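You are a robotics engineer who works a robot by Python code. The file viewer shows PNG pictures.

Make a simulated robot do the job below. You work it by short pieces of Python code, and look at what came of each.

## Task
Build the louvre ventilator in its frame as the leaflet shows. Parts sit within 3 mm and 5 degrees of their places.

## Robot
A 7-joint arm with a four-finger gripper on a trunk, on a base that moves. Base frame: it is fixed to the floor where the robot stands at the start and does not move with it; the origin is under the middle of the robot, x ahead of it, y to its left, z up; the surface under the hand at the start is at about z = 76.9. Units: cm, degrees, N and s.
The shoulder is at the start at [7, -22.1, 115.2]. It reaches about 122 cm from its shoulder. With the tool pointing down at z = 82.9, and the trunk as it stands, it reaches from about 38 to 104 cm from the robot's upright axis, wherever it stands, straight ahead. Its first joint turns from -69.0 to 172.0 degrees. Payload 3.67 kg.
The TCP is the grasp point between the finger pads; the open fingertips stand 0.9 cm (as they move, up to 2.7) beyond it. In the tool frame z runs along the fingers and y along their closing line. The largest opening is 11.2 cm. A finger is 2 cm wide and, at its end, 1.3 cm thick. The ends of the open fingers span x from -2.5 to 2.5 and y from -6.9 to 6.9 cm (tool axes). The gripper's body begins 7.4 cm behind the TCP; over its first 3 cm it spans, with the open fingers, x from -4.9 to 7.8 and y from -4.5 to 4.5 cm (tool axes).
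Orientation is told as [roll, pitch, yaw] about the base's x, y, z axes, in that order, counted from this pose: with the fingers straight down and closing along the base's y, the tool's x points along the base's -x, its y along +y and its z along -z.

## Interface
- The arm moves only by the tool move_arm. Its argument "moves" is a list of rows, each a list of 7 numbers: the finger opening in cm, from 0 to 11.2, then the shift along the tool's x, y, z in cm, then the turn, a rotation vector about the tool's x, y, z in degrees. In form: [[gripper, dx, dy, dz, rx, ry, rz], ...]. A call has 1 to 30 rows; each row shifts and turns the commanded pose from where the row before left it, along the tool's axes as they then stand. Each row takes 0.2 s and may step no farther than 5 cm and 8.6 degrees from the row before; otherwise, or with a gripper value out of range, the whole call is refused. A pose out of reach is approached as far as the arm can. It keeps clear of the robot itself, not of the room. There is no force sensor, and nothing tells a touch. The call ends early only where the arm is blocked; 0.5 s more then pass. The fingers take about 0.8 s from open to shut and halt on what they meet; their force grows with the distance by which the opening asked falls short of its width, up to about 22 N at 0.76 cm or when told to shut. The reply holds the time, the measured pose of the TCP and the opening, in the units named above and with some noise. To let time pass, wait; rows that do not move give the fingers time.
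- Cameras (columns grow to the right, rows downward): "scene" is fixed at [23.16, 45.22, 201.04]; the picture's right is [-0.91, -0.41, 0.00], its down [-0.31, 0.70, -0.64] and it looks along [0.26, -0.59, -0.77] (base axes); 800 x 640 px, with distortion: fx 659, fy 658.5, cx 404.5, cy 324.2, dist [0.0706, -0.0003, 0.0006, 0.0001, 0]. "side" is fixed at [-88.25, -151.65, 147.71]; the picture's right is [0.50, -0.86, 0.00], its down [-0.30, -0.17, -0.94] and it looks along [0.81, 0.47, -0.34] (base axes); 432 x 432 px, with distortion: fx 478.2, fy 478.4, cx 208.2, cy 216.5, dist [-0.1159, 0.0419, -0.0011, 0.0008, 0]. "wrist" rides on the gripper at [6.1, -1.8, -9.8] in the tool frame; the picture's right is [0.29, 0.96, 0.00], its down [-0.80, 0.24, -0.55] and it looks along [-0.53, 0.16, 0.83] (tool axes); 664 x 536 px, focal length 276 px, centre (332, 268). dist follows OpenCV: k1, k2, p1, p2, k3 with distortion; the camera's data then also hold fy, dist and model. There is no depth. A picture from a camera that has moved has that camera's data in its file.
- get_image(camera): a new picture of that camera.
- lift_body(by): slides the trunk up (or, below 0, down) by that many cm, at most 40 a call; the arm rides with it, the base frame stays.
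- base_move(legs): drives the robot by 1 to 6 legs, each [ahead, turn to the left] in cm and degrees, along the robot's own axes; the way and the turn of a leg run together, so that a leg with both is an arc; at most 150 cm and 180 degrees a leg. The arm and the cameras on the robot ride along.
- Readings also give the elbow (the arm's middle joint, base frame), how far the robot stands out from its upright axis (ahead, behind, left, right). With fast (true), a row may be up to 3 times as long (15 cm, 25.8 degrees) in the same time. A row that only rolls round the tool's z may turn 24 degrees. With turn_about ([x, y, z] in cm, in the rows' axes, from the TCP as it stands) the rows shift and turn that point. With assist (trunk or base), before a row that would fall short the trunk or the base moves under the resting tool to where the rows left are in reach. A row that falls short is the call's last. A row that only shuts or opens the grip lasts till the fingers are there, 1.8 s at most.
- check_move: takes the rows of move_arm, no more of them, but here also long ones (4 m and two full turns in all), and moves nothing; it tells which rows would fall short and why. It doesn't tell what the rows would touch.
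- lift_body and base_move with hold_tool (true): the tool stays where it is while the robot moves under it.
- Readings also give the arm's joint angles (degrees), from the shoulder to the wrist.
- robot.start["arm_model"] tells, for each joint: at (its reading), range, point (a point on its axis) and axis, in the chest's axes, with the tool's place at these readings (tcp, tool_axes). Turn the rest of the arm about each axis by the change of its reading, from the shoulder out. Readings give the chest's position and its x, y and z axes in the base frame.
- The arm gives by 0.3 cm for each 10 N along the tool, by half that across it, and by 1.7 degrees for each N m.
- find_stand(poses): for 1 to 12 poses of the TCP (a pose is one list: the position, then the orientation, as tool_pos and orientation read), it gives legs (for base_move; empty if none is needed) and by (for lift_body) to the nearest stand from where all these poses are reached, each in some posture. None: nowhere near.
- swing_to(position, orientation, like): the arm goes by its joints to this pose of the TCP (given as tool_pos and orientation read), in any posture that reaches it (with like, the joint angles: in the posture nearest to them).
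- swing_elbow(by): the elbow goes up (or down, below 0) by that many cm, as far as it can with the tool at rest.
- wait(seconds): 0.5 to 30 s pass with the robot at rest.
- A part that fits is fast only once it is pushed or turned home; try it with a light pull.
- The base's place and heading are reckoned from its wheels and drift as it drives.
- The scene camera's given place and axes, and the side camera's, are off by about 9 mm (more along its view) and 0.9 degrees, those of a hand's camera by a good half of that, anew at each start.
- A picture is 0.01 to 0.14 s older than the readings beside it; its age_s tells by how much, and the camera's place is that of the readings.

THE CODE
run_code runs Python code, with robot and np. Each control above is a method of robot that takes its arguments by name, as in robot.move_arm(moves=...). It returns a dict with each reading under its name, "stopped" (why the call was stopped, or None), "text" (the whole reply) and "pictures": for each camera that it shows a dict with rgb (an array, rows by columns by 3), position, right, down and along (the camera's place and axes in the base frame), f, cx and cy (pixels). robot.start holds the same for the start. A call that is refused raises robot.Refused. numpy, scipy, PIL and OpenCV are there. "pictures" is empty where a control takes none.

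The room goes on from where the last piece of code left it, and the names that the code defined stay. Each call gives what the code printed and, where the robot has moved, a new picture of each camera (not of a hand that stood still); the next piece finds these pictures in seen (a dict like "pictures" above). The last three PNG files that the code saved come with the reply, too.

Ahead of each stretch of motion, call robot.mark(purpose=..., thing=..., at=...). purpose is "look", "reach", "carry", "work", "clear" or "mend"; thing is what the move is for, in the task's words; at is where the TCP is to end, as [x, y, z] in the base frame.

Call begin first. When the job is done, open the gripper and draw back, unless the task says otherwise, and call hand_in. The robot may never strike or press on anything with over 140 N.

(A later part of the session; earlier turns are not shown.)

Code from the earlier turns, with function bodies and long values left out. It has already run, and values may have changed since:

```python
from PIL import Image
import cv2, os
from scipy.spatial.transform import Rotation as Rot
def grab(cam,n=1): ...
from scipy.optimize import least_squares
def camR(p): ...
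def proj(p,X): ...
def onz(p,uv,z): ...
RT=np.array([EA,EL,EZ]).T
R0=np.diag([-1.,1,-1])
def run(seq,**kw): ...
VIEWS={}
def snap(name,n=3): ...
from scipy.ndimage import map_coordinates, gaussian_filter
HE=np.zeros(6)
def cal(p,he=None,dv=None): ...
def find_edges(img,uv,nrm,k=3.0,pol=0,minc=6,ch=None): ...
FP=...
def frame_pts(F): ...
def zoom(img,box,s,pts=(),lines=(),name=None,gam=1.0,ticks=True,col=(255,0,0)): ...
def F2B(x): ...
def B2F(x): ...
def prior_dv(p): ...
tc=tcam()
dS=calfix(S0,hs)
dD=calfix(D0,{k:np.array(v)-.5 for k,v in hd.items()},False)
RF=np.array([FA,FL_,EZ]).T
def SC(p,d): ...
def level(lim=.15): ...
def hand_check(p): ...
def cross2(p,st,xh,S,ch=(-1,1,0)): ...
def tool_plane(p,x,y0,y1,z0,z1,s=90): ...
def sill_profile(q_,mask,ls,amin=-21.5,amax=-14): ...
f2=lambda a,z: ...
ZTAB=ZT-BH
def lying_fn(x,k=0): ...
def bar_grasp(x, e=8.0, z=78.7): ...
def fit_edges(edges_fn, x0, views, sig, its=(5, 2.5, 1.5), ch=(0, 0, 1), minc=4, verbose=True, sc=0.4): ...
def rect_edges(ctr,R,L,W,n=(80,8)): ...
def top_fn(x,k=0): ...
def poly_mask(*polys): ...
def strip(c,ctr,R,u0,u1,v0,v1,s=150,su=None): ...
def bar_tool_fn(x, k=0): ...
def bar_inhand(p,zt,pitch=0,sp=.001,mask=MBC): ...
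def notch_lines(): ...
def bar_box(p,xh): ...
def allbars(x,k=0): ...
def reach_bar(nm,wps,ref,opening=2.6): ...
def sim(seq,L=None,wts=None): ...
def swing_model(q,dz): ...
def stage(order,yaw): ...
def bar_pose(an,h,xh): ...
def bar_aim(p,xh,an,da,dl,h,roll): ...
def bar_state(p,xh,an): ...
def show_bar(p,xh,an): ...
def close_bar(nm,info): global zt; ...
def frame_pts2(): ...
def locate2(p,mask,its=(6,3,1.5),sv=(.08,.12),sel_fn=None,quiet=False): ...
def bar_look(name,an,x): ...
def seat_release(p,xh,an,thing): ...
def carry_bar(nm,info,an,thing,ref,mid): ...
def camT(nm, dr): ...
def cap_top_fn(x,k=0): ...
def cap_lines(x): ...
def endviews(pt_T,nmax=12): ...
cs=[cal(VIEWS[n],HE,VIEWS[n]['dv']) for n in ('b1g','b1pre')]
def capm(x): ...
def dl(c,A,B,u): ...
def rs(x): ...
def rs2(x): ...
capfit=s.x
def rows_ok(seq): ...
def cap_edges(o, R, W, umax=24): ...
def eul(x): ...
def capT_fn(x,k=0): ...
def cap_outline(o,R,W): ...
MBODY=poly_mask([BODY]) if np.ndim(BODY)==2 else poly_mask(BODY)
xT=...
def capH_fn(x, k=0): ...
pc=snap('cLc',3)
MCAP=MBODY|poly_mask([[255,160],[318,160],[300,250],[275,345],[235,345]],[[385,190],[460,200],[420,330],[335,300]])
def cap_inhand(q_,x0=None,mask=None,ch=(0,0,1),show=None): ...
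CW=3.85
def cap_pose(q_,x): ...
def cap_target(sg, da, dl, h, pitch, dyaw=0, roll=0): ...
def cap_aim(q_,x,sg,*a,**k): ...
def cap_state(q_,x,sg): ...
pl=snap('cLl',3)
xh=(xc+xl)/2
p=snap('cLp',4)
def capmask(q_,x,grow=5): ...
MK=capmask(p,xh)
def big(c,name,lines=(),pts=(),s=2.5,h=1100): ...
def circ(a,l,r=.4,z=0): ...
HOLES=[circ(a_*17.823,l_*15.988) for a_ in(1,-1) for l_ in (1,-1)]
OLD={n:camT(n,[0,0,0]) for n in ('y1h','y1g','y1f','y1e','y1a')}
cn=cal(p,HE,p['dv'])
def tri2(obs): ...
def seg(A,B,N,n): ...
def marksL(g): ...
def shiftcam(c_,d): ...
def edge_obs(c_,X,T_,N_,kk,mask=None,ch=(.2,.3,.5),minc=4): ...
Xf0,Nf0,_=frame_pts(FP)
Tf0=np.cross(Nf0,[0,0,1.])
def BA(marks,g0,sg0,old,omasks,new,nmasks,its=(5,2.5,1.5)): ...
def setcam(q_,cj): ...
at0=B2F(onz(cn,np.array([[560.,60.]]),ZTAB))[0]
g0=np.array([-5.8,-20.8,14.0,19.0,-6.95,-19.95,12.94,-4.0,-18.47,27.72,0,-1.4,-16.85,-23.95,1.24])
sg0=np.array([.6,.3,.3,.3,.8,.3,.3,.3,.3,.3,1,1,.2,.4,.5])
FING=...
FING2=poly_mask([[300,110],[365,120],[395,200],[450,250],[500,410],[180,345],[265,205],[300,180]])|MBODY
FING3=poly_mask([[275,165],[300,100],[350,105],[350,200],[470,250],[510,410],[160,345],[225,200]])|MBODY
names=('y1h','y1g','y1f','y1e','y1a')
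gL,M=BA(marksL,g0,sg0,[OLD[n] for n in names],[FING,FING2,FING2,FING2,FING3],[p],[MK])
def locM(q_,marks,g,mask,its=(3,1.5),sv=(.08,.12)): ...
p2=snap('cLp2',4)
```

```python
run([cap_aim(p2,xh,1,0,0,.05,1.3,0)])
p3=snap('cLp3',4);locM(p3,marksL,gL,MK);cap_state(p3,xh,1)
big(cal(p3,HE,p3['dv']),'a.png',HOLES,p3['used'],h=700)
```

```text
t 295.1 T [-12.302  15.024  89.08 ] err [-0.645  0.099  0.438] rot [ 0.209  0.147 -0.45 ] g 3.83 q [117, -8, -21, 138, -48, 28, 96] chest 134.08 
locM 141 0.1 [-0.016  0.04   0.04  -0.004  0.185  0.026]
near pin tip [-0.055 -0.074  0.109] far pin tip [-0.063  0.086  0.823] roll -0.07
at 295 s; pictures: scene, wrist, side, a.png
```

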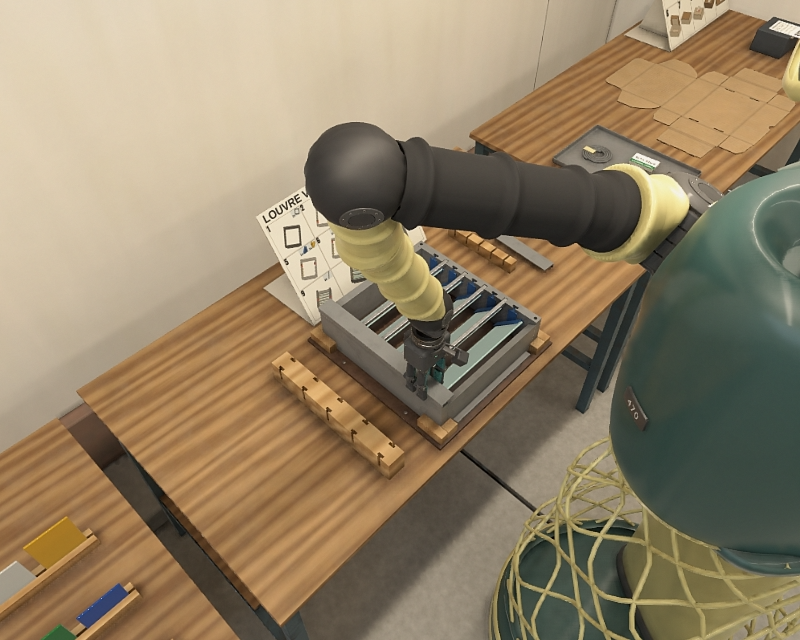

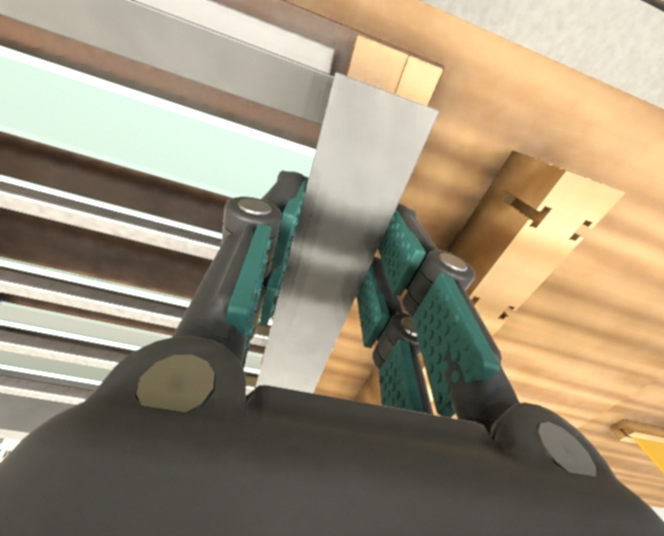

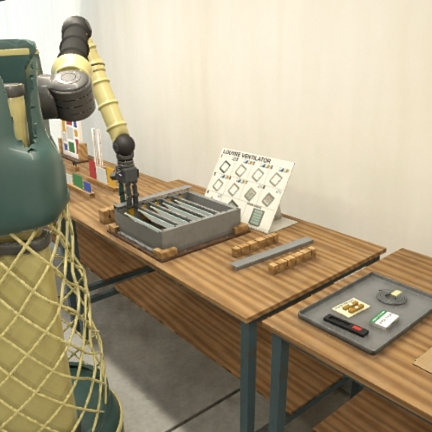

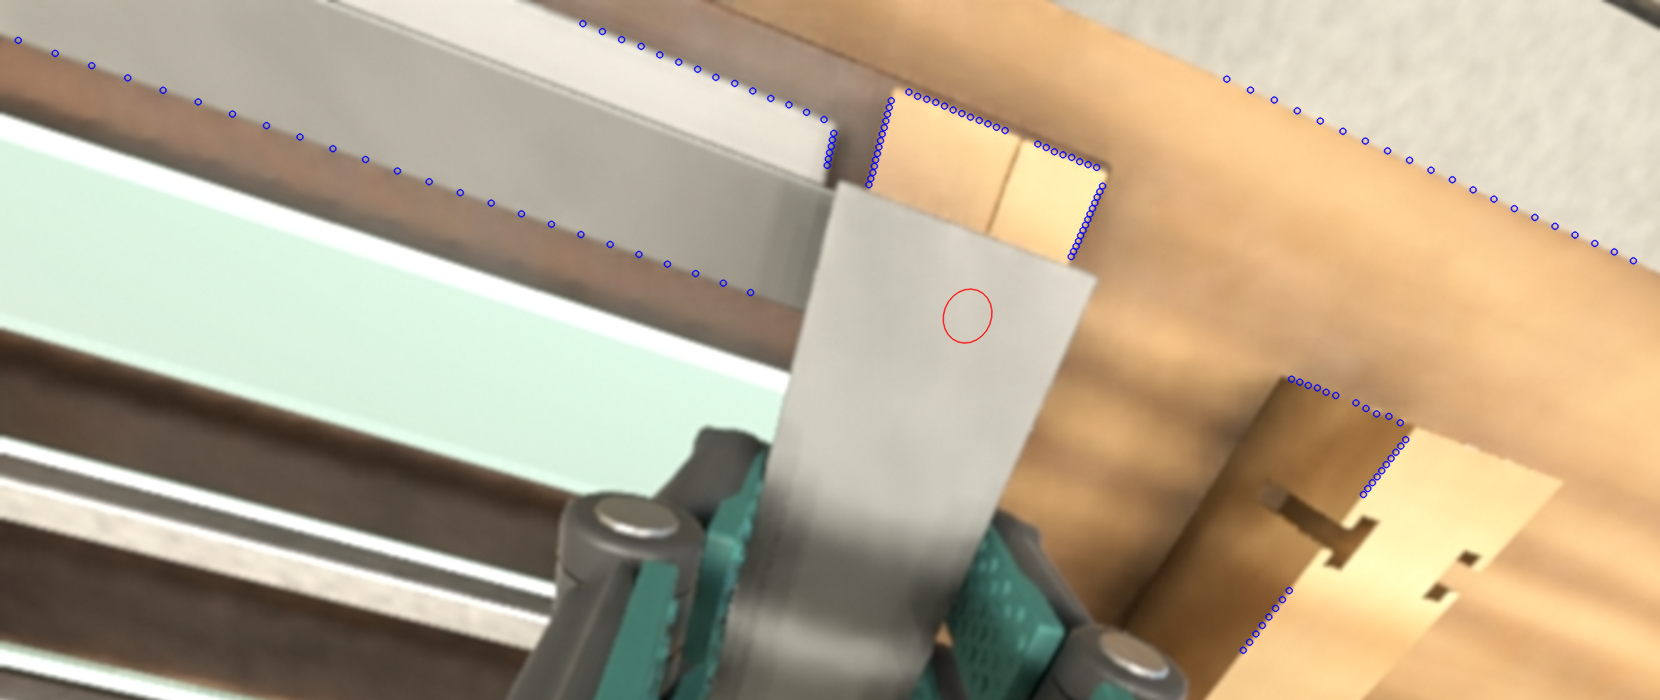

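```python
run([cap_aim(p3,xh,1,0,-.01,.0,1.2,.12),cap_aim(p3,xh,1,0,-.01,-.4,1.2,.12)])
p4=snap('cLp4',4);locM(p4,marksL,gL,MK);cap_state(p4,xh,1)
big(cal(p4,HE,p4['dv']),'a.png',HOLES,p4['used'],h=700)
def cap_chk(q_,ref):
    # shift of the cap's corners in the picture against a reference picture
    o=[]
    for (u,v) in [(336,76),(434,112)]:
        A=cv2.cvtColor(ref['rgb'],cv2.COLOR_RGB2GRAY);B=cv2.cvtColor(q_['rgb'],cv2.COLOR_RGB2GRAY)
    x=cap_inhand(q_,xh,mask=MCAP|poly_mask([[280,40],[340,60],[325,110],[280,110]]),ch=(-.3,.3,1));return x
x4=cap_chk(p4,pl)
```

```text
t 295.9 T [-12.194  15.023  88.97 ] err [-0.588  0.049  0.833] rot [ 0.237  0.5   -0.112] g 3.83 q [117, -7, -21, 138, -49, 28, 96] chest 133.93 
locM 141 0.1 [-0.057  0.     0.098  0.097  0.149 -0.052]
near pin tip [ 0.019 -0.03  -0.088] far pin tip [0.014 0.09  0.502] roll 0.13
fit [ 6.346  0.017  1.504 -0.013  0.538  0.064  3.869] sd [0.003 0.006 0.024 0.053 0.179 0.3   0.002] [(94, 0.18)]
at 296 s; pictures: scene, wrist, side, a.png
```

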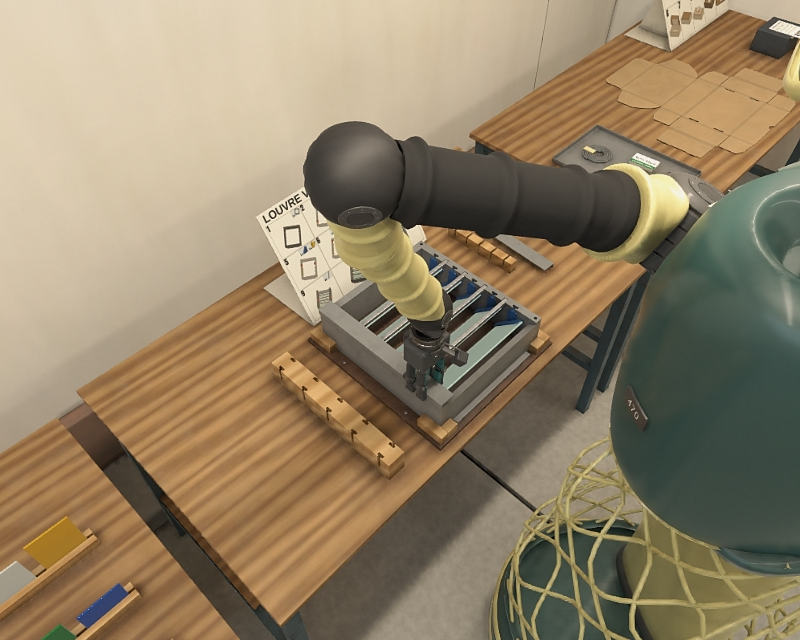

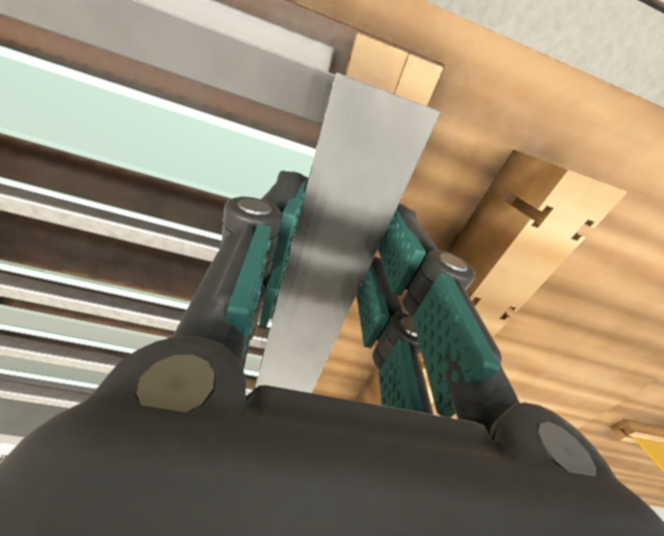

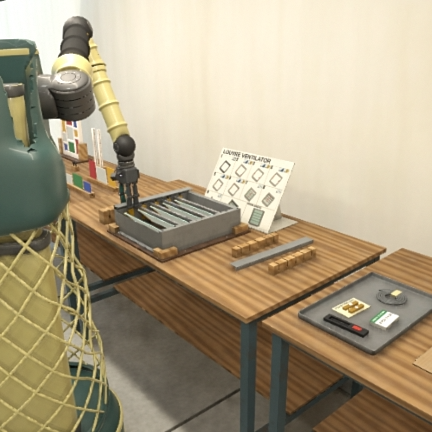

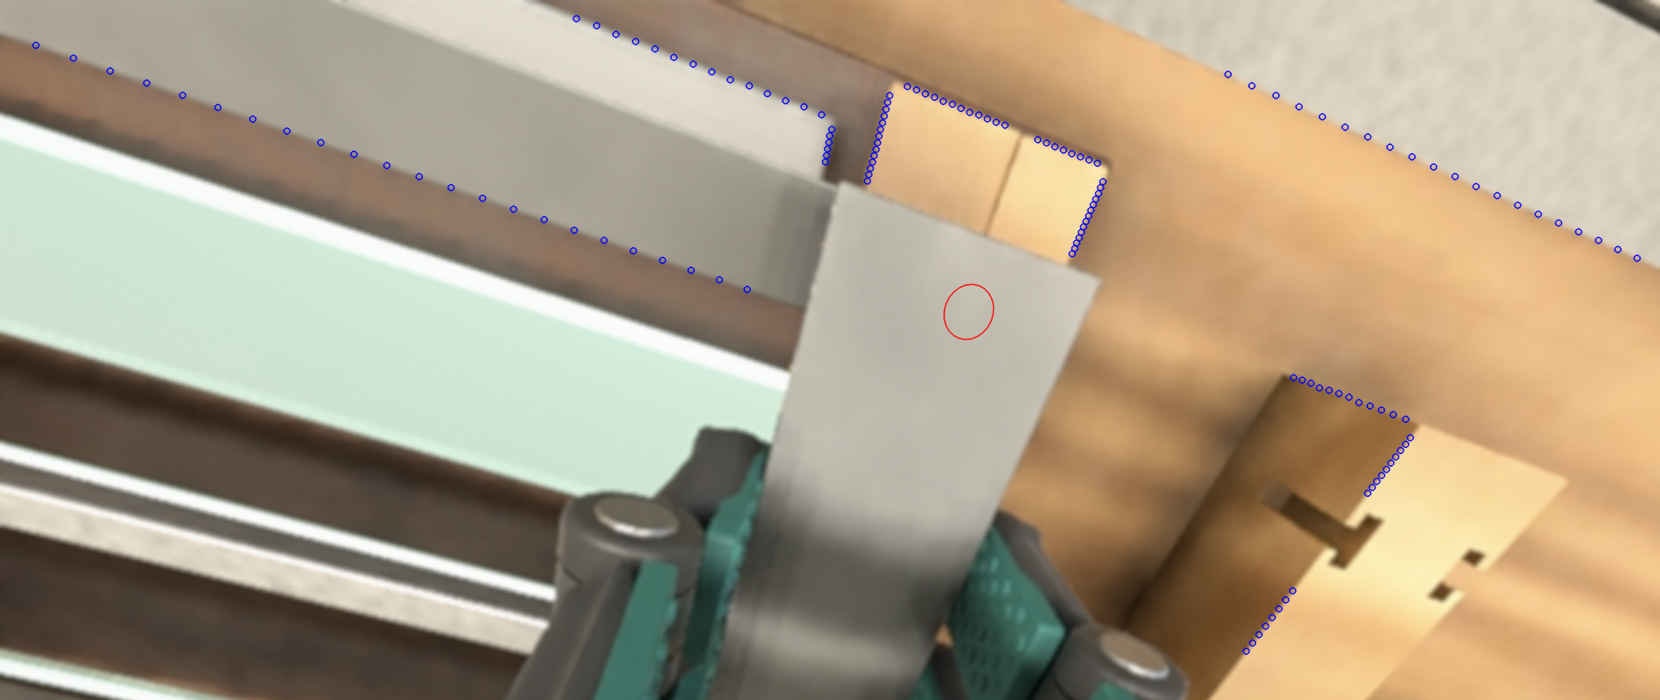

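```python
Mx=capm(capfit);c0_=cs[0];th=np.linspace(0,2*np.pi,100)
def pinc(c_,xp,yp,Hp,rp): return proj(c_,Mx(np.c_[xp+rp*np.cos(th),-yp+rp*np.sin(th),np.full(100,-Hp)]))
im1=zoom(VIEWS['b1g']['rgb'],(88,246,138,272),32,gam=.8)
im2=zoom(VIEWS['b1g']['rgb'],(88,246,138,272),32,gam=.8,lines=[pinc(c0_,1.024,1.365,1.315,.422),pinc(c0_,.93,1.31,1.38,.33)])
Image.fromarray(np.vstack([im1,im2])).save('a.png')
np.set_printoptions(linewidth=220)
print(VIEWS['b1g']['rgb'][252:266,93:117,2])
for o in endviews([45.2,40.9,77.3])[:25]: print(o)
```

```text
[[ 33  33  34  34  34  33  34  35  36  37  37  38  37  38  39  41  42  43  44  46  47  48  49  49]
 [ 31  29  31  31  30  30  31  32  32  33  33  34  34  34  35  36  38  39  40  40  42  42  43  44]
 [ 28  28  27  28  27  28  28  30  30  29  31  31  31  32  33  34  35  35  35  36  37  38  39  39]
 [ 29  27  26  26  26  24  25  26  29  31  32  33  33  34  34  34  33  33  33  34  33  34  34  34]
 [ 28  26  25  24  24  24  28  37  50  56  55  53  52  51  45  40  36  34  32  31  30  30  30  31]
 [ 38  33  29  26  28  38  55  71  83  86  84  80  79  73  63  55  49  41  35  30  28  27  27  29]
 [ 69  62  53  44  49  72  94 103 102  97  94  91  88  80  71  67  63  55  44  37  29  25  25  28]
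 [ 98  93  86  76  79  99 113 111 101  94  90  86  82  76  75  76  73  64  55  45  37  30  29  36]
 [108 106 102  97  96 103 106 100  94  91  87  81  78  77  78  78  73  64  58  52  46  42  46  60]
 [122 117 112 107 104 102  98  95  95  95  92  88  87  88  88  83  72  64  60  57  58  68  78  87]
 [144 139 133 128 121 115 109 104 101 100  99  99 100 102 102  96  87  81  79  75  83 103 114 114]
 [154 154 154 152 146 140 134 127 121 116 111 109 108 110 109 108 106 106 104 100 106 125 134 130]
 [153 154 156 156 155 154 154 152 147 141 136 132 131 126 122 120 118 118 117 114 114 121 125 122]
 [150 151 151 152 153 154 155 156 156 155 156 156 154 150 145 141 138 134 130 126 121 117 115 112]]
(39.0, 'cLg', array([246., 492.]), array([ 37.3,   2.1, -11.4]))
(39.0, 'cLc', array([248., 494.]), array([ 37.3,   1.9, -11.2]))
(39.9, 'b5b', array([322., 426.]), array([ 34.3,   9.6, -18. ]))
(40.3, 'cLpre', array([254., 463.]), array([ 37.6,   2. , -14.3]))
(41.0, 'y5b', array([353., 429.]), array([ 34.2,  13.8, -18. ]))
(41.5, 'cLl', array([262., 425.]), array([ 37.3,   1.9, -18.1]))
(42.9, 'B2g', array([380., 445.]), array([ 35.1,  17.7, -17.2]))
(43.1, 'B2c', array([379., 442.]), array([ 35.1,  18. , -17.2]))
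(46.9, 'b4b', array([306., 451.]), array([ 42.2,   9.7, -18.1]))
(47.9, 'y4b', array([335., 455.]), array([ 42. ,  13.9, -18.2]))
(50.1, 'b1c', array([139., 513.]), array([ 47.9,  -9.5, -11.1]))
(50.1, 'b1g', array([139., 512.]), array([ 47.9,  -9.6, -11.2]))
(50.2, 'y5h', array([424., 429.]), array([ 36.9,  26.5, -21.4]))
(51.0, 'b1pre', array([149., 488.]), array([ 48., -10., -14.]))
(52.1, 'y5f', array([417., 404.]), array([ 37.1,  26.5, -25.2]))
(52.4, 'y5e', array([416., 400.]), array([ 37. ,  26.6, -25.9]))
(52.6, 'b2g', array([169., 524.]), array([ 51.3,  -3. , -11.2]))
(52.8, 'b2c', array([168., 526.]), array([ 51.6,  -3.1, -11.2]))
(53.9, 'b3b', array([296., 474.]), array([ 49.8,  10. , -18.1]))
(53.9, 'b2pre', array([178., 496.]), array([ 51.9,  -3.2, -14.2]))
(54.7, 'y3b', array([319., 478.]), array([ 49.7,  13.8, -18. ]))
(55.2, 'y4h', array([407., 447.]), array([ 43.3,  26.7, -21.5]))
(56.5, 'y4f', array([402., 426.]), array([ 43.2,  26.6, -24.9]))
(57.6, 'y4e', array([401., 420.]), array([ 43.7,  27. , -26.1]))
(58.6, 'B1c', array([259., 492.]), array([ 55.8,   5.2, -17.1]))
at 296 s; pictures: a.png
```

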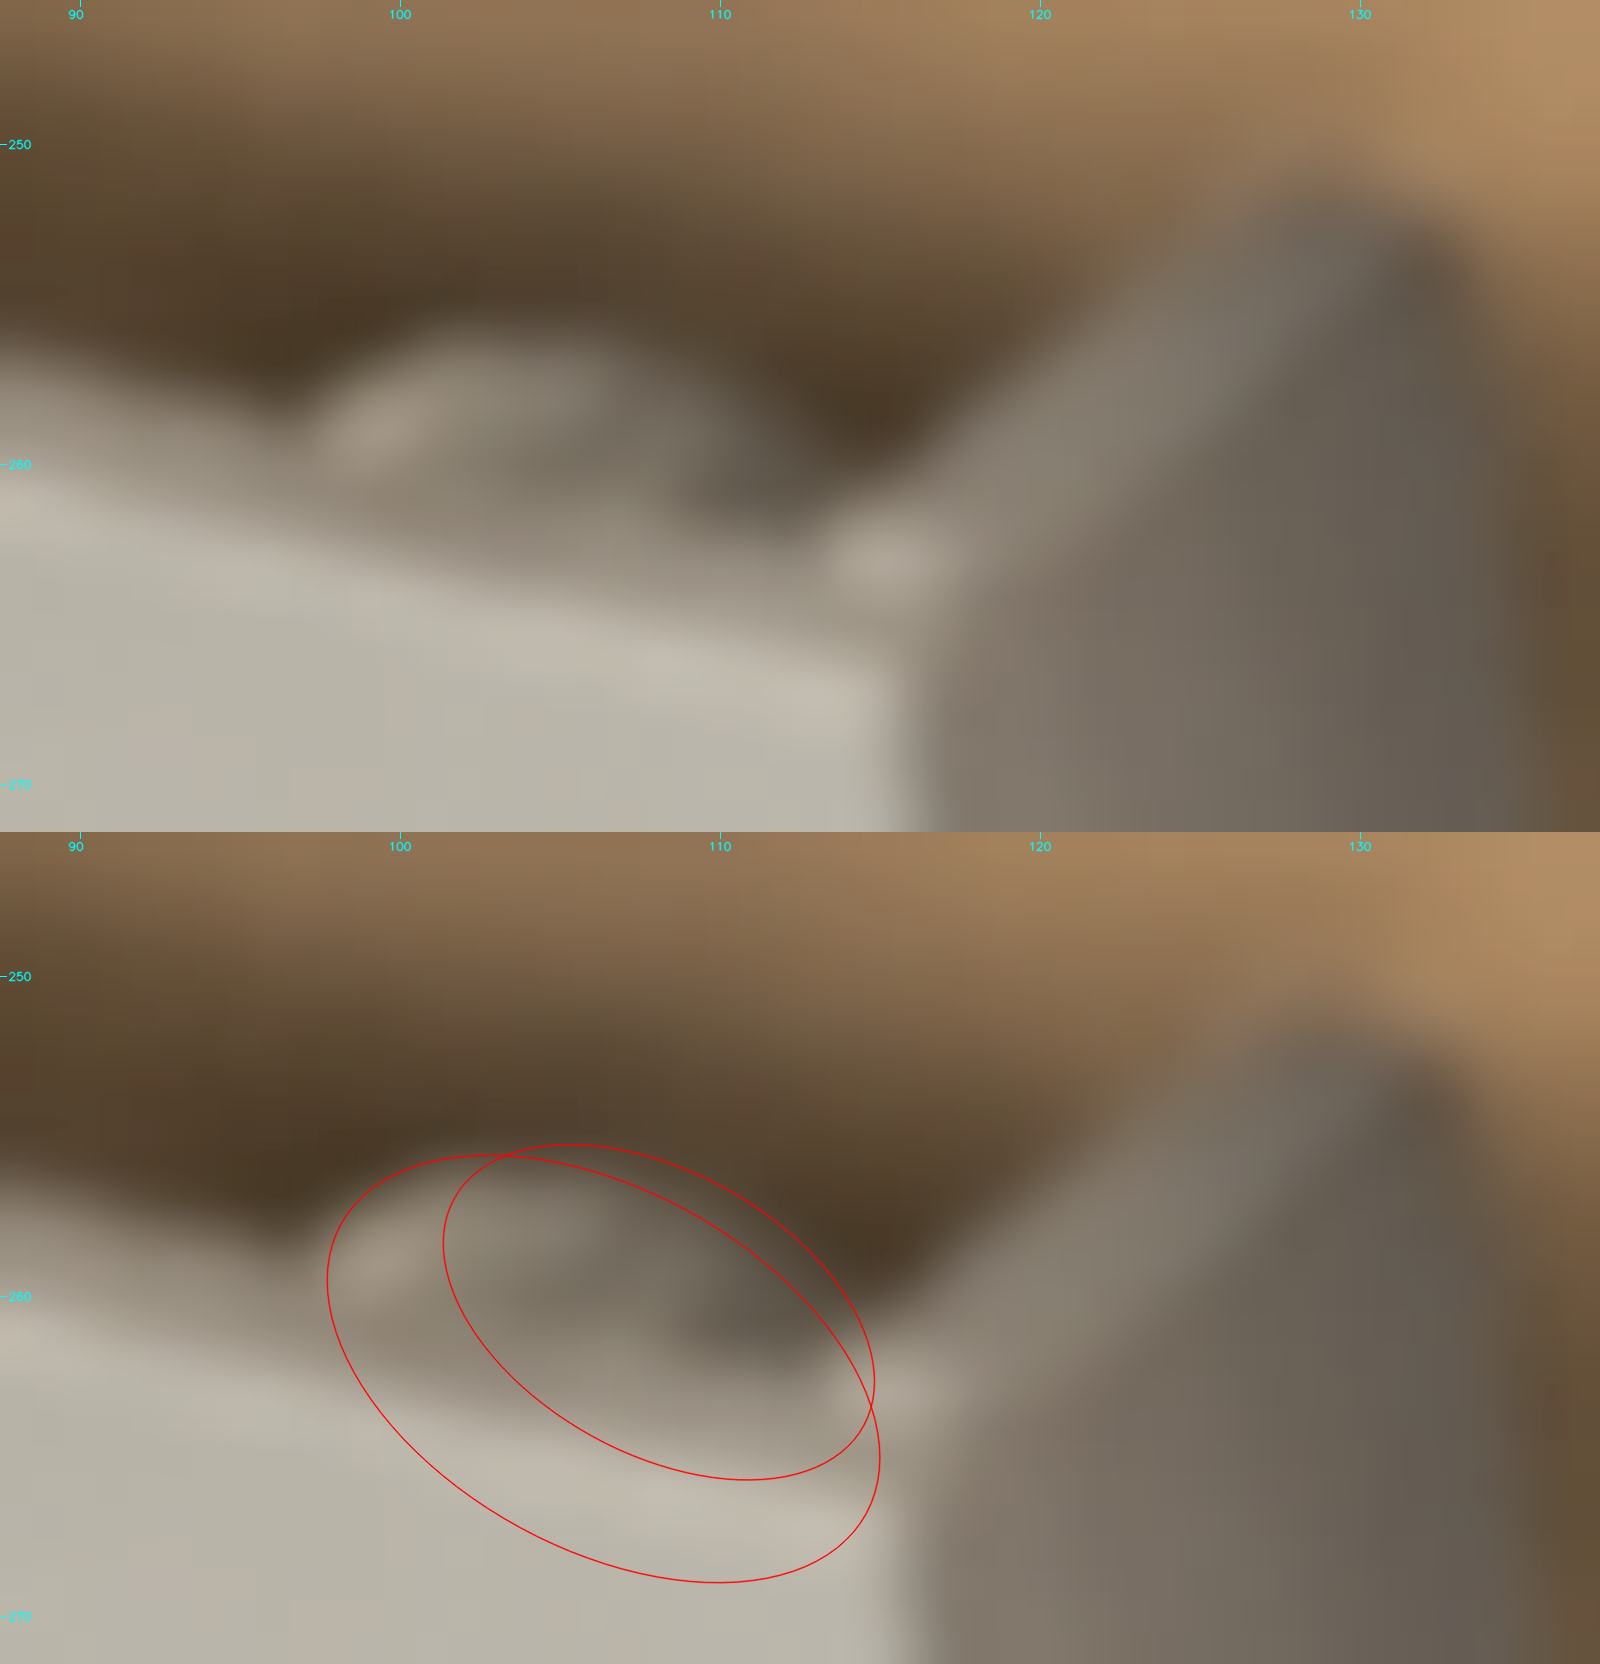

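```python
from scipy.spatial import ConvexHull
ARC=[(97.3,258.3),(98,257.85),(99,257.3),(100,256.85),(102,256.2),(104,256.22),(106,256.15),(108,256.85),(110,257.45),(112,258.75),(113,259.3)]
# plate and lip edges in this view, measured automatically
def xs_fn(x,k=0):
    M=capm(x);W,H,tl,tp=x[5:9];o=M([0,0,0])[0];Rm=(M(np.eye(3))-o).T
    S=[seg([.3,0,0],[4,0,0],[0,-1,0],20),seg([.3,-W,0],[4,-W,0],[0,1,0],20),seg([0,-.3,0],[0,-W+.3,0],[1,0,0],20),seg([.3,0,-H],[4,0,-H],[0,1,0],20),
       seg([0,-tl,-.45],[0,-tl,-.9],[0,1,0],6),seg([0,-1.75,-tp],[0,-2.4,-tp],[0,0,1],8)]
    X,T_,N_=[np.vstack(a) for a in zip(*S)];return o+X@Rm.T,T_@Rm.T,N_@Rm.T
x0=capfit[:9].copy()
xs,M=fit_edges(xs_fn,x0,[(c0_,None,1.)],np.array([.3,.3,.003,.3,.5,.3,.2,.1,.1]),its=(1.5,1.2),ch=(.2,.3,.5),minc=2)
Mx=capm(xs)
def hull_d(c_,xp,yp,Hp,rp,U):
    th=np.linspace(0,2*np.pi,200,endpoint=False);P_=np.vstack([proj(c_,Mx(np.c_[xp+rp*np.cos(th),-yp+rp*np.sin(th),np.full(200,z)])) for z in (-Hp,-.25)])
    E=ConvexHull(P_).equations;return (np.array(U)@E[:,:2].T+E[:,2]).max(1),P_[ConvexHull(P_).vertices]
for Hp in (1.25,1.32,1.39,1.46):
    s=least_squares(lambda y:hull_d(c0_,y[0],y[1],Hp,y[2],ARC)[0]/.15,[.95,1.33,.33],diff_step=1e-3)
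    print(Hp,s.x,np.round(np.sqrt(np.diag(np.linalg.inv(s.jac.T@s.jac))),3),round(s.cost,1))
    if Hp==1.39: best=s.x
Hh=hull_d(c0_,best[0],best[1],1.39,best[2],ARC)[1]
zoom(VIEWS['b1g']['rgb'],(88,246,138,272),32,gam=.8,lines=[np.vstack([Hh,Hh[:1]])],pts=np.vstack([ARC,M[0][1]]),name='a.png');
zoom(VIEWS['b1g']['rgb'],(20,230,160,350),10,pts=M[0][1],name='b.png');
```

```text
fit [ 7.529 42.671 77.263  0.104 -0.275  3.78   1.405  0.237  0.223] sd [0.011 0.007 0.003 0.142 0.319 0.023 0.2   0.016 0.012] [(74, 0.06)]
1.25 [1.131 1.223 0.539] [0.029 0.009 0.026] 2.8
1.32 [1.194 1.274 0.543] [0.03  0.009 0.026] 2.8
1.39 [1.257 1.325 0.546] [0.03  0.009 0.027] 2.8
1.46 [1.321 1.376 0.549] [0.03  0.009 0.027] 2.8
at 296 s; pictures: a.png, b.png
```

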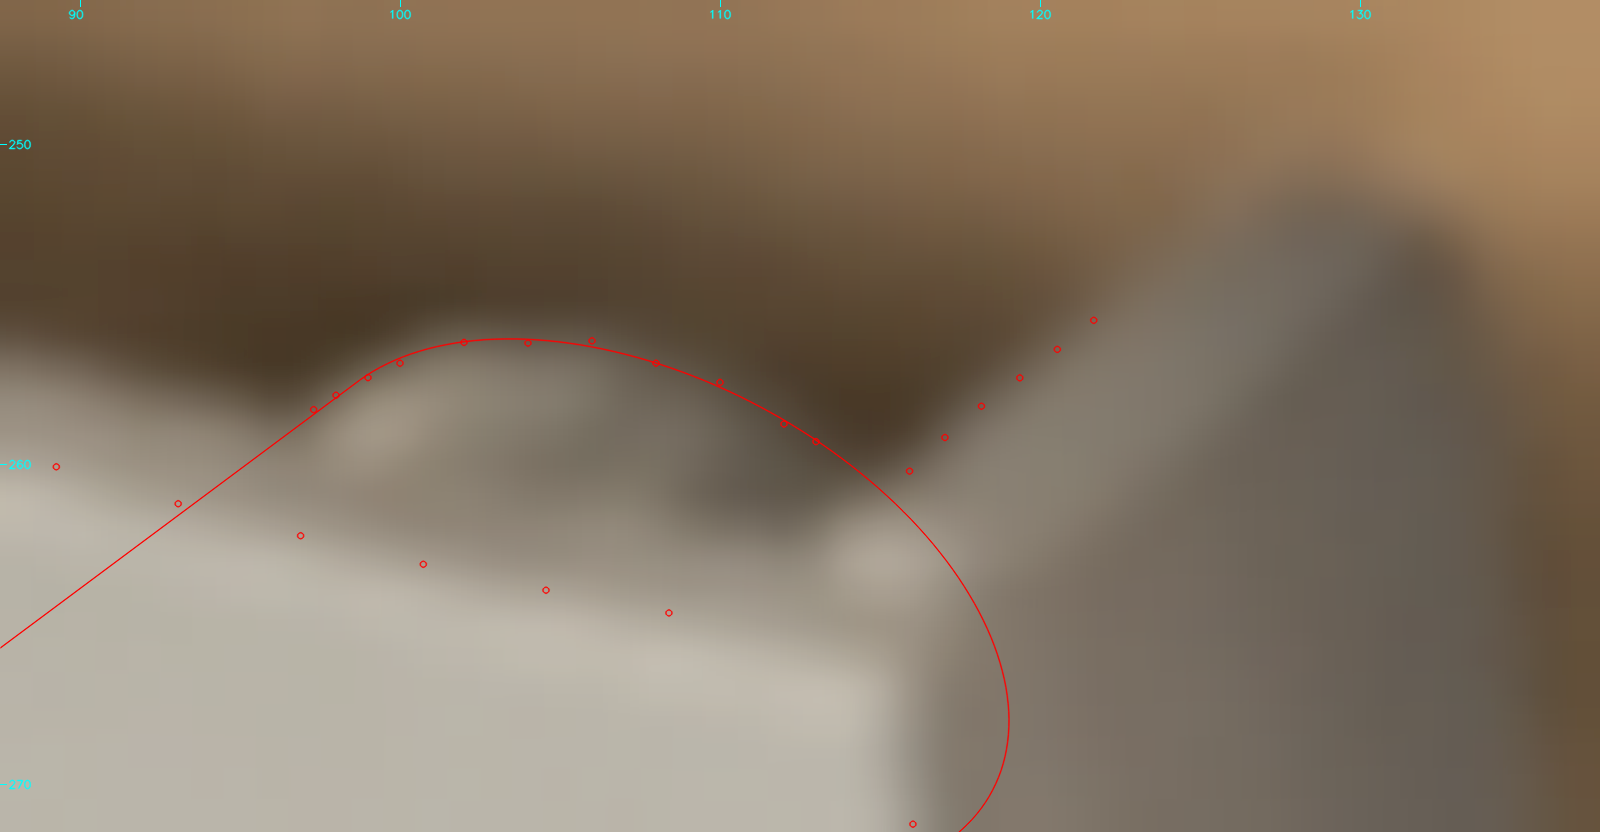

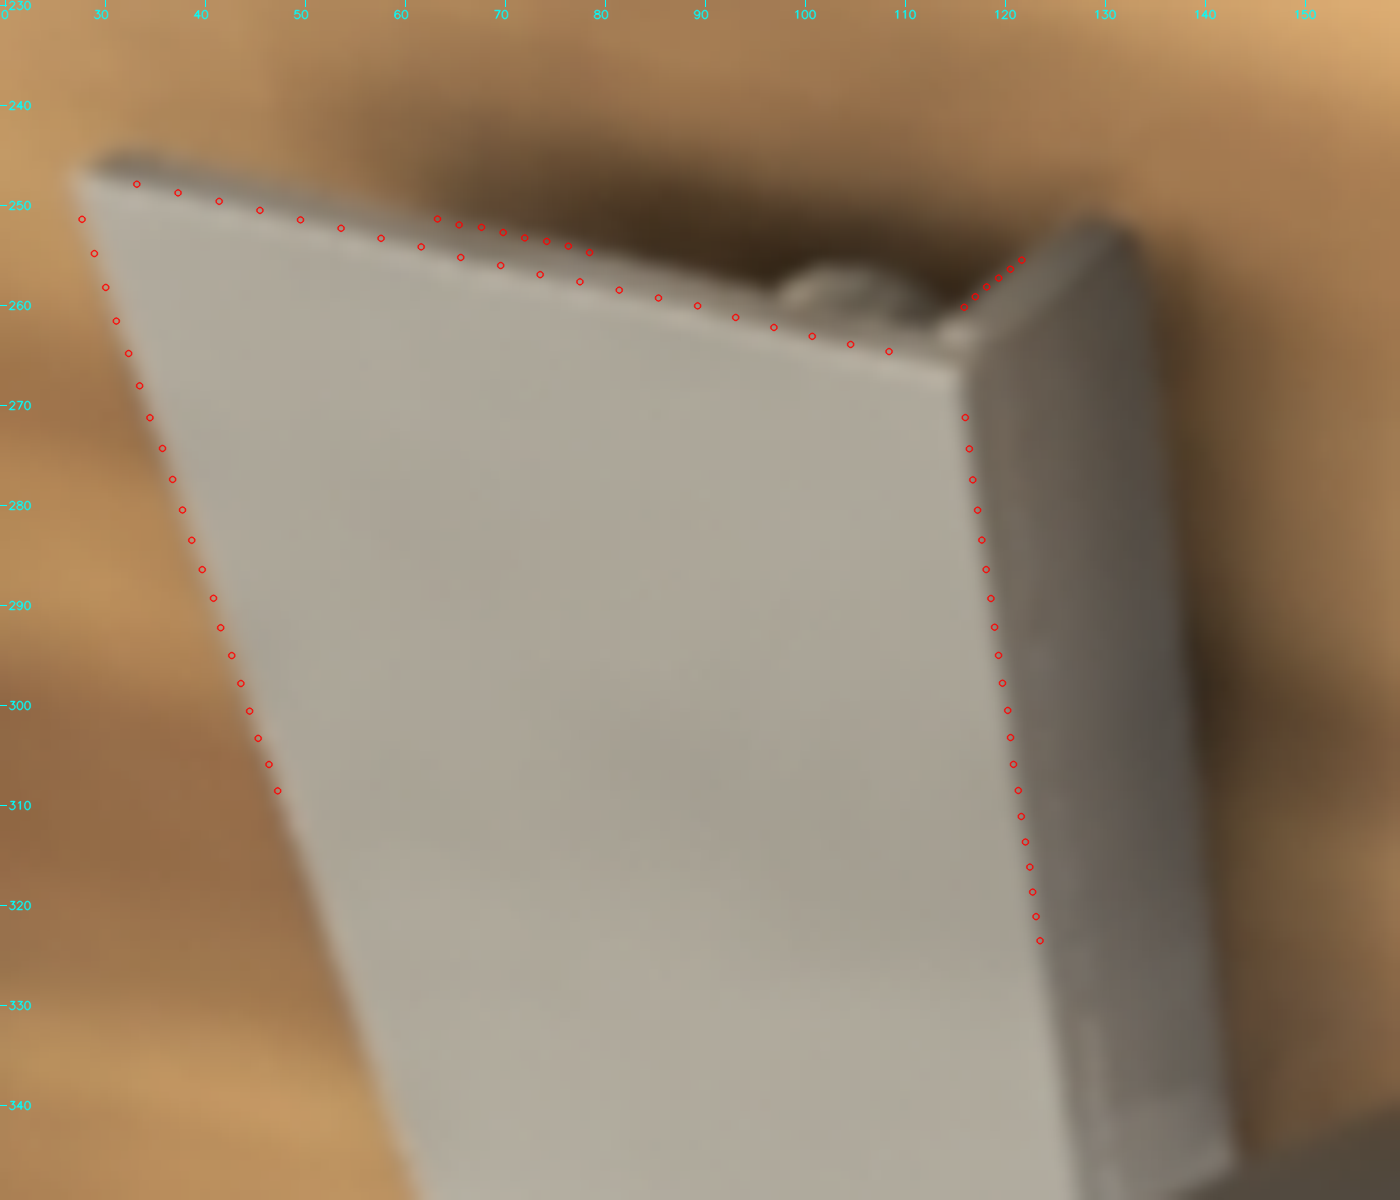

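```python
def hull2(c_,xp,yp,prof,U):
    th=np.linspace(0,2*np.pi,120,endpoint=False);P_=np.vstack([proj(c_,Mx(np.c_[xp+r_*np.cos(th),-yp+r_*np.sin(th),np.full(120,z)])) for r_,z in prof])
    Hh=ConvexHull(P_);E=Hh.equations;return (np.array(U)@E[:,:2].T+E[:,2]).max(1),P_[Hh.vertices]
shapes={'capsule':lambda r,Hp:[(r*np.cos(f),-Hp+r-r*np.sin(f)) for f in np.linspace(0,1.5,14)]+[(r,-.25)],
 'cham.1':lambda r,Hp:[(r-.1,-Hp),(r,-Hp+.1),(r,-.25)],'cham.1x.3':lambda r,Hp:[(r-.1,-Hp),(r,-Hp+.3),(r,-.25)],'cham.15x.2':lambda r,Hp:[(r-.15,-Hp),(r,-Hp+.2),(r,-.25)],'flat':lambda r,Hp:[(r,-Hp),(r,-.25)]}
out=[]
for nm,sh in shapes.items():
    for Hp in (1.39,):
        s=least_squares(lambda y:hull2(c0_,y[0],y[1],sh(y[2],Hp),ARC)[0]/.15,[.95,1.33,.33],diff_step=1e-3)
        s2=least_squares(lambda y:hull2(c0_,y[0],y[1],sh(.35,Hp),ARC)[0]/.15,[.95,1.33],diff_step=1e-3)
        print(nm,Hp,s.x,round(s.cost,1),'| r=.35',s2.x,round(s2.cost,1))
        Hh=hull2(c0_,*s2.x,sh(.35,Hp),ARC)[1];out.append(zoom(VIEWS['b1g']['rgb'],(90,250,122,268),25,gam=.8,lines=[np.vstack([Hh,Hh[:1]])],pts=ARC))
out.append(zoom(VIEWS['b1c']['rgb'],(90,250,122,268),25,gam=.8))
Image.fromarray(np.vstack([np.hstack(out[i:i+2]) for i in (0,2,4)])).save('a.png')
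Image.fromarray(np.hstack([zoom(VIEWS[n]['rgb'],b,20,gam=.7) for n,b in (('B1g',(320,322,362,350)),('B1c',(320,322,362,350)))])).save('b.png')
```

```text
capsule 1.39 [0.898 1.179 0.429] 2.7 | r=.35 [0.843 1.212] 21.9
cham.1 1.39 [1.14  1.264 0.514] 3.6 | r=.35 [0.944 1.29 ] 42.7
cham.1x.3 1.39 [1.112 1.304 0.509] 11.1 | r=.35 [0.919 1.292] 28.2
cham.15x.2 1.39 [0.984 1.246 0.425] 4.8 | r=.35 [0.89 1.25] 22.3
flat 1.39 [1.257 1.325 0.545] 2.9 | r=.35 [1.025 1.359] 48.3
at 296 s; pictures: a.png, b.png
```

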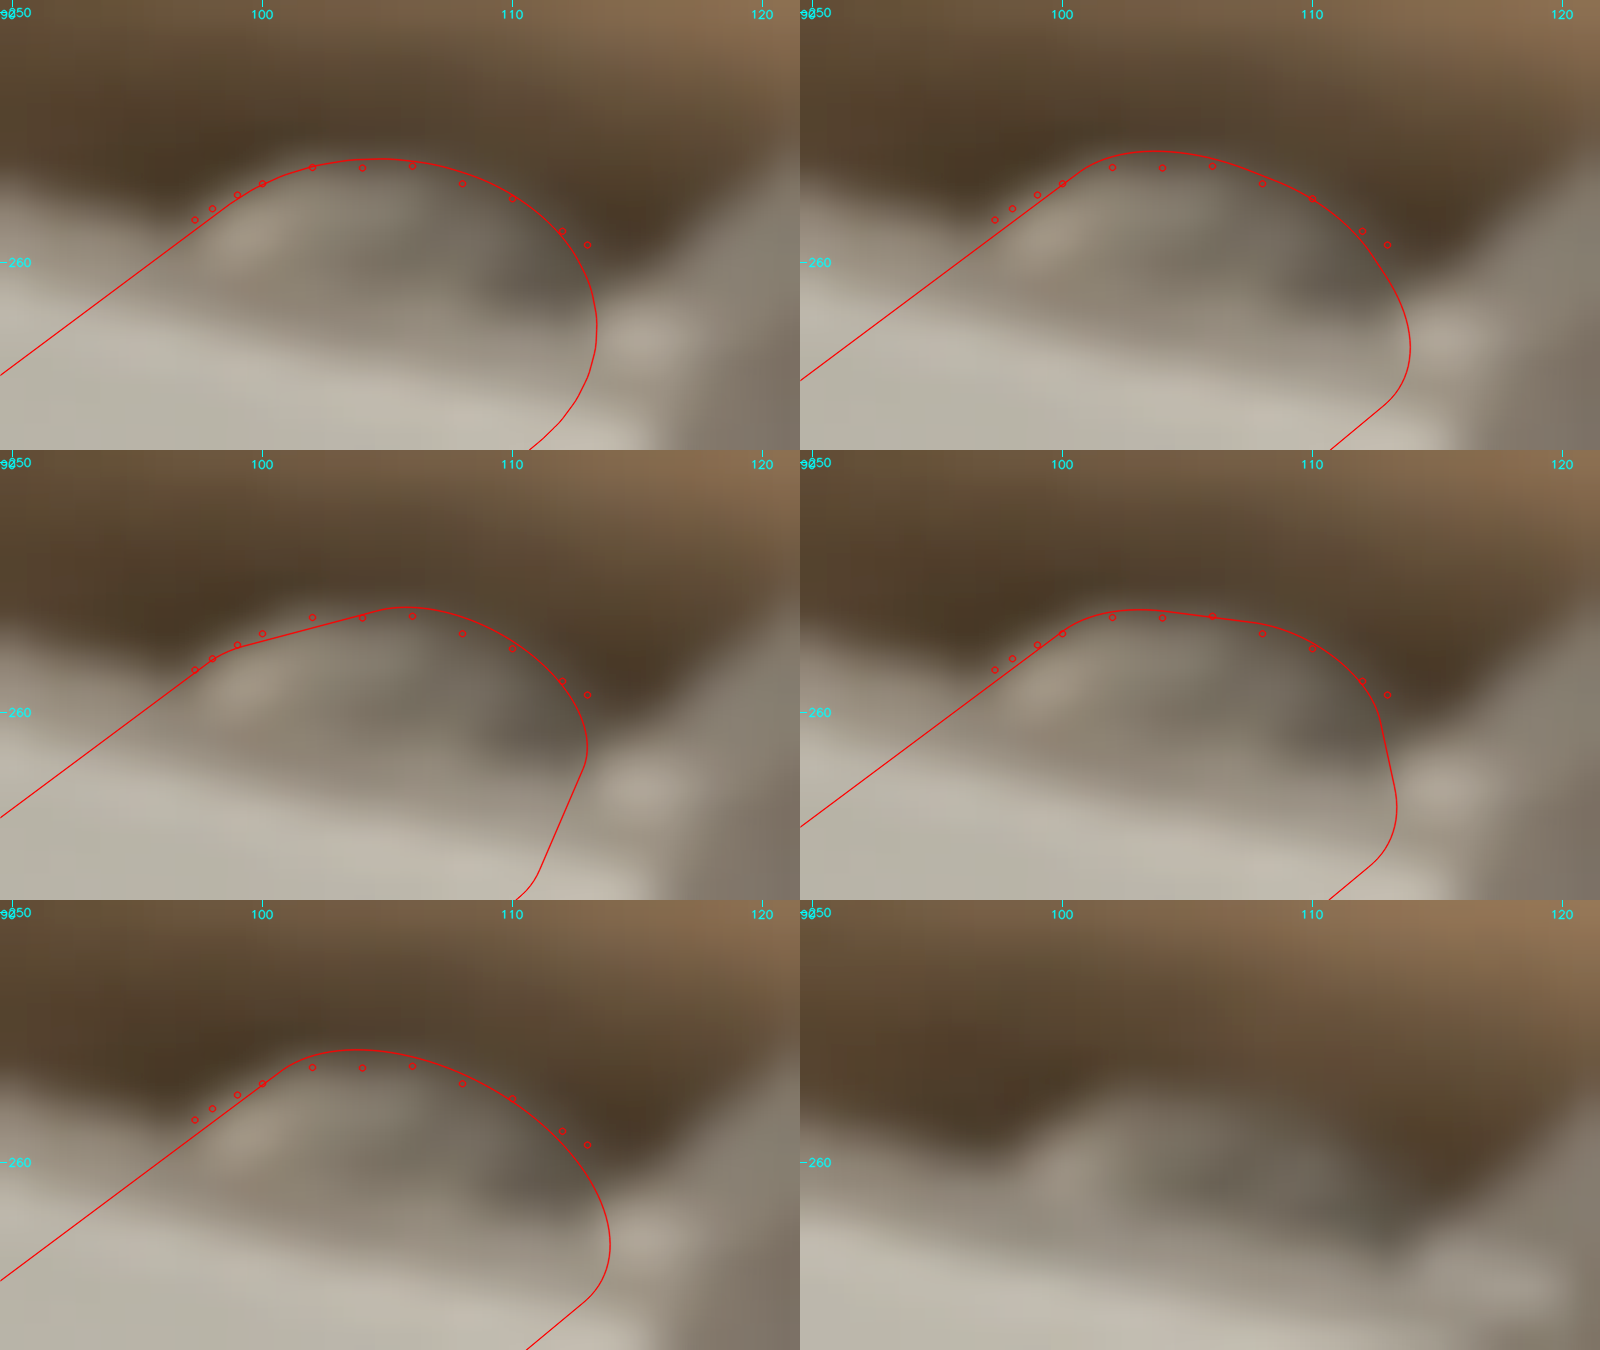

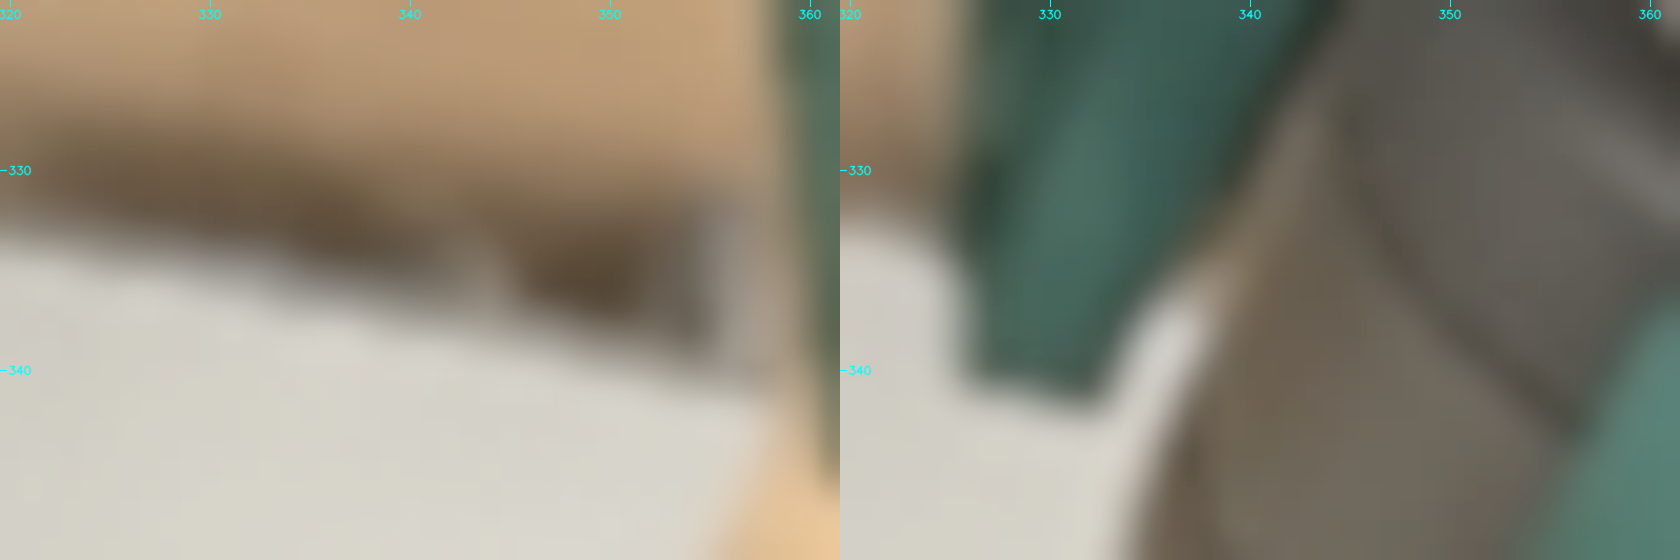

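```python
def prof_edges(q_,x,us,side,ch,k=2.5):
    o=x[:3];R=R0.T@eul(x);X=o+np.c_[us,np.full(len(us),side*x[6]/2),np.zeros(len(us))]@R.T
    uv=proj(tc,X);t=proj(tc,X+R[:,0]*.01)-uv;nn=np.c_[-t[:,1],t[:,0]];nn/=np.linalg.norm(nn,axis=1,keepdims=True);nn*=np.sign((nn*(proj(tc,X-side*R[:,1]*.01)-uv)).sum(1))[:,None]
    s_=np.arange(-5,5.1,1.);P_=uv[:,None]+nn[:,None]*s_[None,:,None]
    pr=np.stack([map_coordinates(q_['rgb'][...,c].astype(float),[P_[...,1],P_[...,0]],order=1) for c in range(3)],-1).mean(0)
    off,ok=find_edges(q_['rgb'].astype(np.float32),uv,nn,k,np.ones(len(us)),2,ch);return (np.median(off[ok]) if ok.any() else np.nan),pr
for nm,q_ in (('closed',pc),('lifted',pl),('hover',p),('p3',p3),('p4',p4)):
    print(nm)
    for ch in ((-.5,0,1),(0,0,1)):
        print('  ',ch,[[round(float(prof_edges(q_,xh,np.linspace(a_,b_,12),sd_,ch)[0]),2) for a_,b_ in ((.3,1.5),(1.6,3),(11,14),(14.5,19))] for sd_ in (1,-1)])
for sd_ in (1,-1):
    for a_,b_ in ((.3,2.5),(13,19)): print(sd_,a_);print(np.round(prof_edges(pc,xh,np.linspace(a_,b_,20),sd_,(0,0,1))[1].T))
```

```text
closed
   (-0.5, 0, 1) [[-0.06, -0.14, -0.06, -0.04], [-0.09, -0.18, -0.04, -0.13]]
   (0, 0, 1) [[0.09, -0.03, -0.0, 0.04], [0.0, -0.09, 0.01, -0.07]]
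lifted
   (-0.5, 0, 1) [[0.16, 0.12, 0.08, 0.1], [0.24, 0.05, 0.06, 0.04]]
   (0, 0, 1) [[0.47, 0.37, -0.04, -0.03], [0.48, 0.16, -0.14, -0.05]]
hover
   (-0.5, 0, 1) [[0.12, 0.1, 0.2, 0.16], [0.15, 0.08, -0.12, 0.0]]
   (0, 0, 1) [[0.28, 0.21, 0.16, 0.16], [0.14, 0.18, -0.07, -0.01]]
p3
   (-0.5, 0, 1) [[0.1, 0.02, 0.21, 0.14], [0.11, 0.11, 0.21, -0.04]]
   (0, 0, 1) [[0.25, 0.13, 0.11, 0.12], [0.1, 0.17, 0.05, -0.03]]
p4
   (-0.5, 0, 1) [[-1.15, -0.81, 0.98, 1.24], [0.37, 0.21, -0.02, -0.27]]
   (0, 0, 1) [[-0.99, -0.67, 0.94, 1.25], [0.35, 0.21, -0.11, -0.27]]
1 0.3
[[183. 182. 180. 177. 178. 191. 207. 214. 215. 214. 214.]
 [146. 145. 144. 144. 152. 173. 198. 209. 211. 211. 211.]
 [103. 102. 103. 106. 121. 151. 182. 197. 199. 199. 199.]]
1 13
[[127. 126. 124. 122. 125. 138. 151. 154. 154. 153. 154.]
 [ 98.  97.  97.  96. 102. 121. 140. 147. 148. 148. 149.]
 [ 68.  68.  68.  69.  79. 103. 126. 135. 137. 137. 137.]]
-1 0.3
[[142. 139. 136. 133. 141. 168. 197. 210. 211. 211. 211.]
 [110. 108. 106. 106. 120. 154. 189. 205. 207. 207. 207.]
 [ 76.  75.  75.  78.  97. 137. 176. 192. 195. 195. 195.]]
-1 13
[[127. 120. 115. 110. 111. 128. 145. 148. 145. 143. 143.]
 [ 93.  89.  85.  83.  89. 112. 134. 141. 140. 138. 138.]
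 [ 59.  57.  55.  56.  66.  94. 120. 129. 129. 128. 127.]]
at 296 s; pictures: none, as the robot has not moved
```

```python
for nm in ('cLpre','cLg'):
    q_=VIEWS[nm];c_=cal(q_,HE,q_['dv'])
    x,M=fit_edges(capT_fn,xT,[(c_,MBODY,1.)],np.array([.5,.5,.001,1,2,.01,.3]),its=(3,1.5),ch=(0,0,1))
    sel,uv,nn=M[0]
    def r_(y):
        xx=np.r_[y[0],y[1],ZTAB+1.39,y[2],0,0,y[3]];return (((proj(c_,capT_fn(xx)[0][sel])-uv)*nn).sum(1)-y[4])/.15
    s=least_squares(r_,[x[0],x[1],x[3],x[6],0],loss='cauchy');print('  level: a,l,yaw,W,bias px',s.x,np.median(np.abs(s.fun))*.15)
S_=grab('scene',6);D_=grab('side',6)
sc_=SC(S_,dS);sd_=SC(D_,dD)
o,Rc=cap_pose(p4,x4)
L=cap_outline(o,Rc,CW)
u=proj(sc_,L[0]);zoom(S_['rgb'],(305,285,475,435),7,name='a.png');zoom(S_['rgb'],(305,285,475,435),7,lines=[u]+[proj(sc_,l_) for l_ in HOLES],name='b.png')
zoom(D_['rgb'],(105,175,205,235),14,name='c.png');cap_state(p4,x4,1)
```

```text
fit [ 7.644 40.784 77.27  -0.002 -0.785  0.002  3.836] sd [0.003 0.003 0.001 0.025 0.137 0.01  0.006] [(197, 0.09)]
  level: a,l,yaw,W,bias px [ 7.681 40.782  0.103  3.746  0.988] 0.081152295737154
fit [ 7.624 40.768 77.27   0.054 -0.672  0.002  3.854] sd [0.003 0.003 0.001 0.026 0.119 0.01  0.005] [(169, 0.09)]
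  level: a,l,yaw,W,bias px [ 7.655 40.766  0.164  3.778  1.062] 0.08307028191675725
near pin tip [ 0.022 -0.02  -0.01 ] far pin tip [ 0.021  0.064 -0.161] roll 0.13
at 296 s; pictures: a.png, b.png, c.png
```

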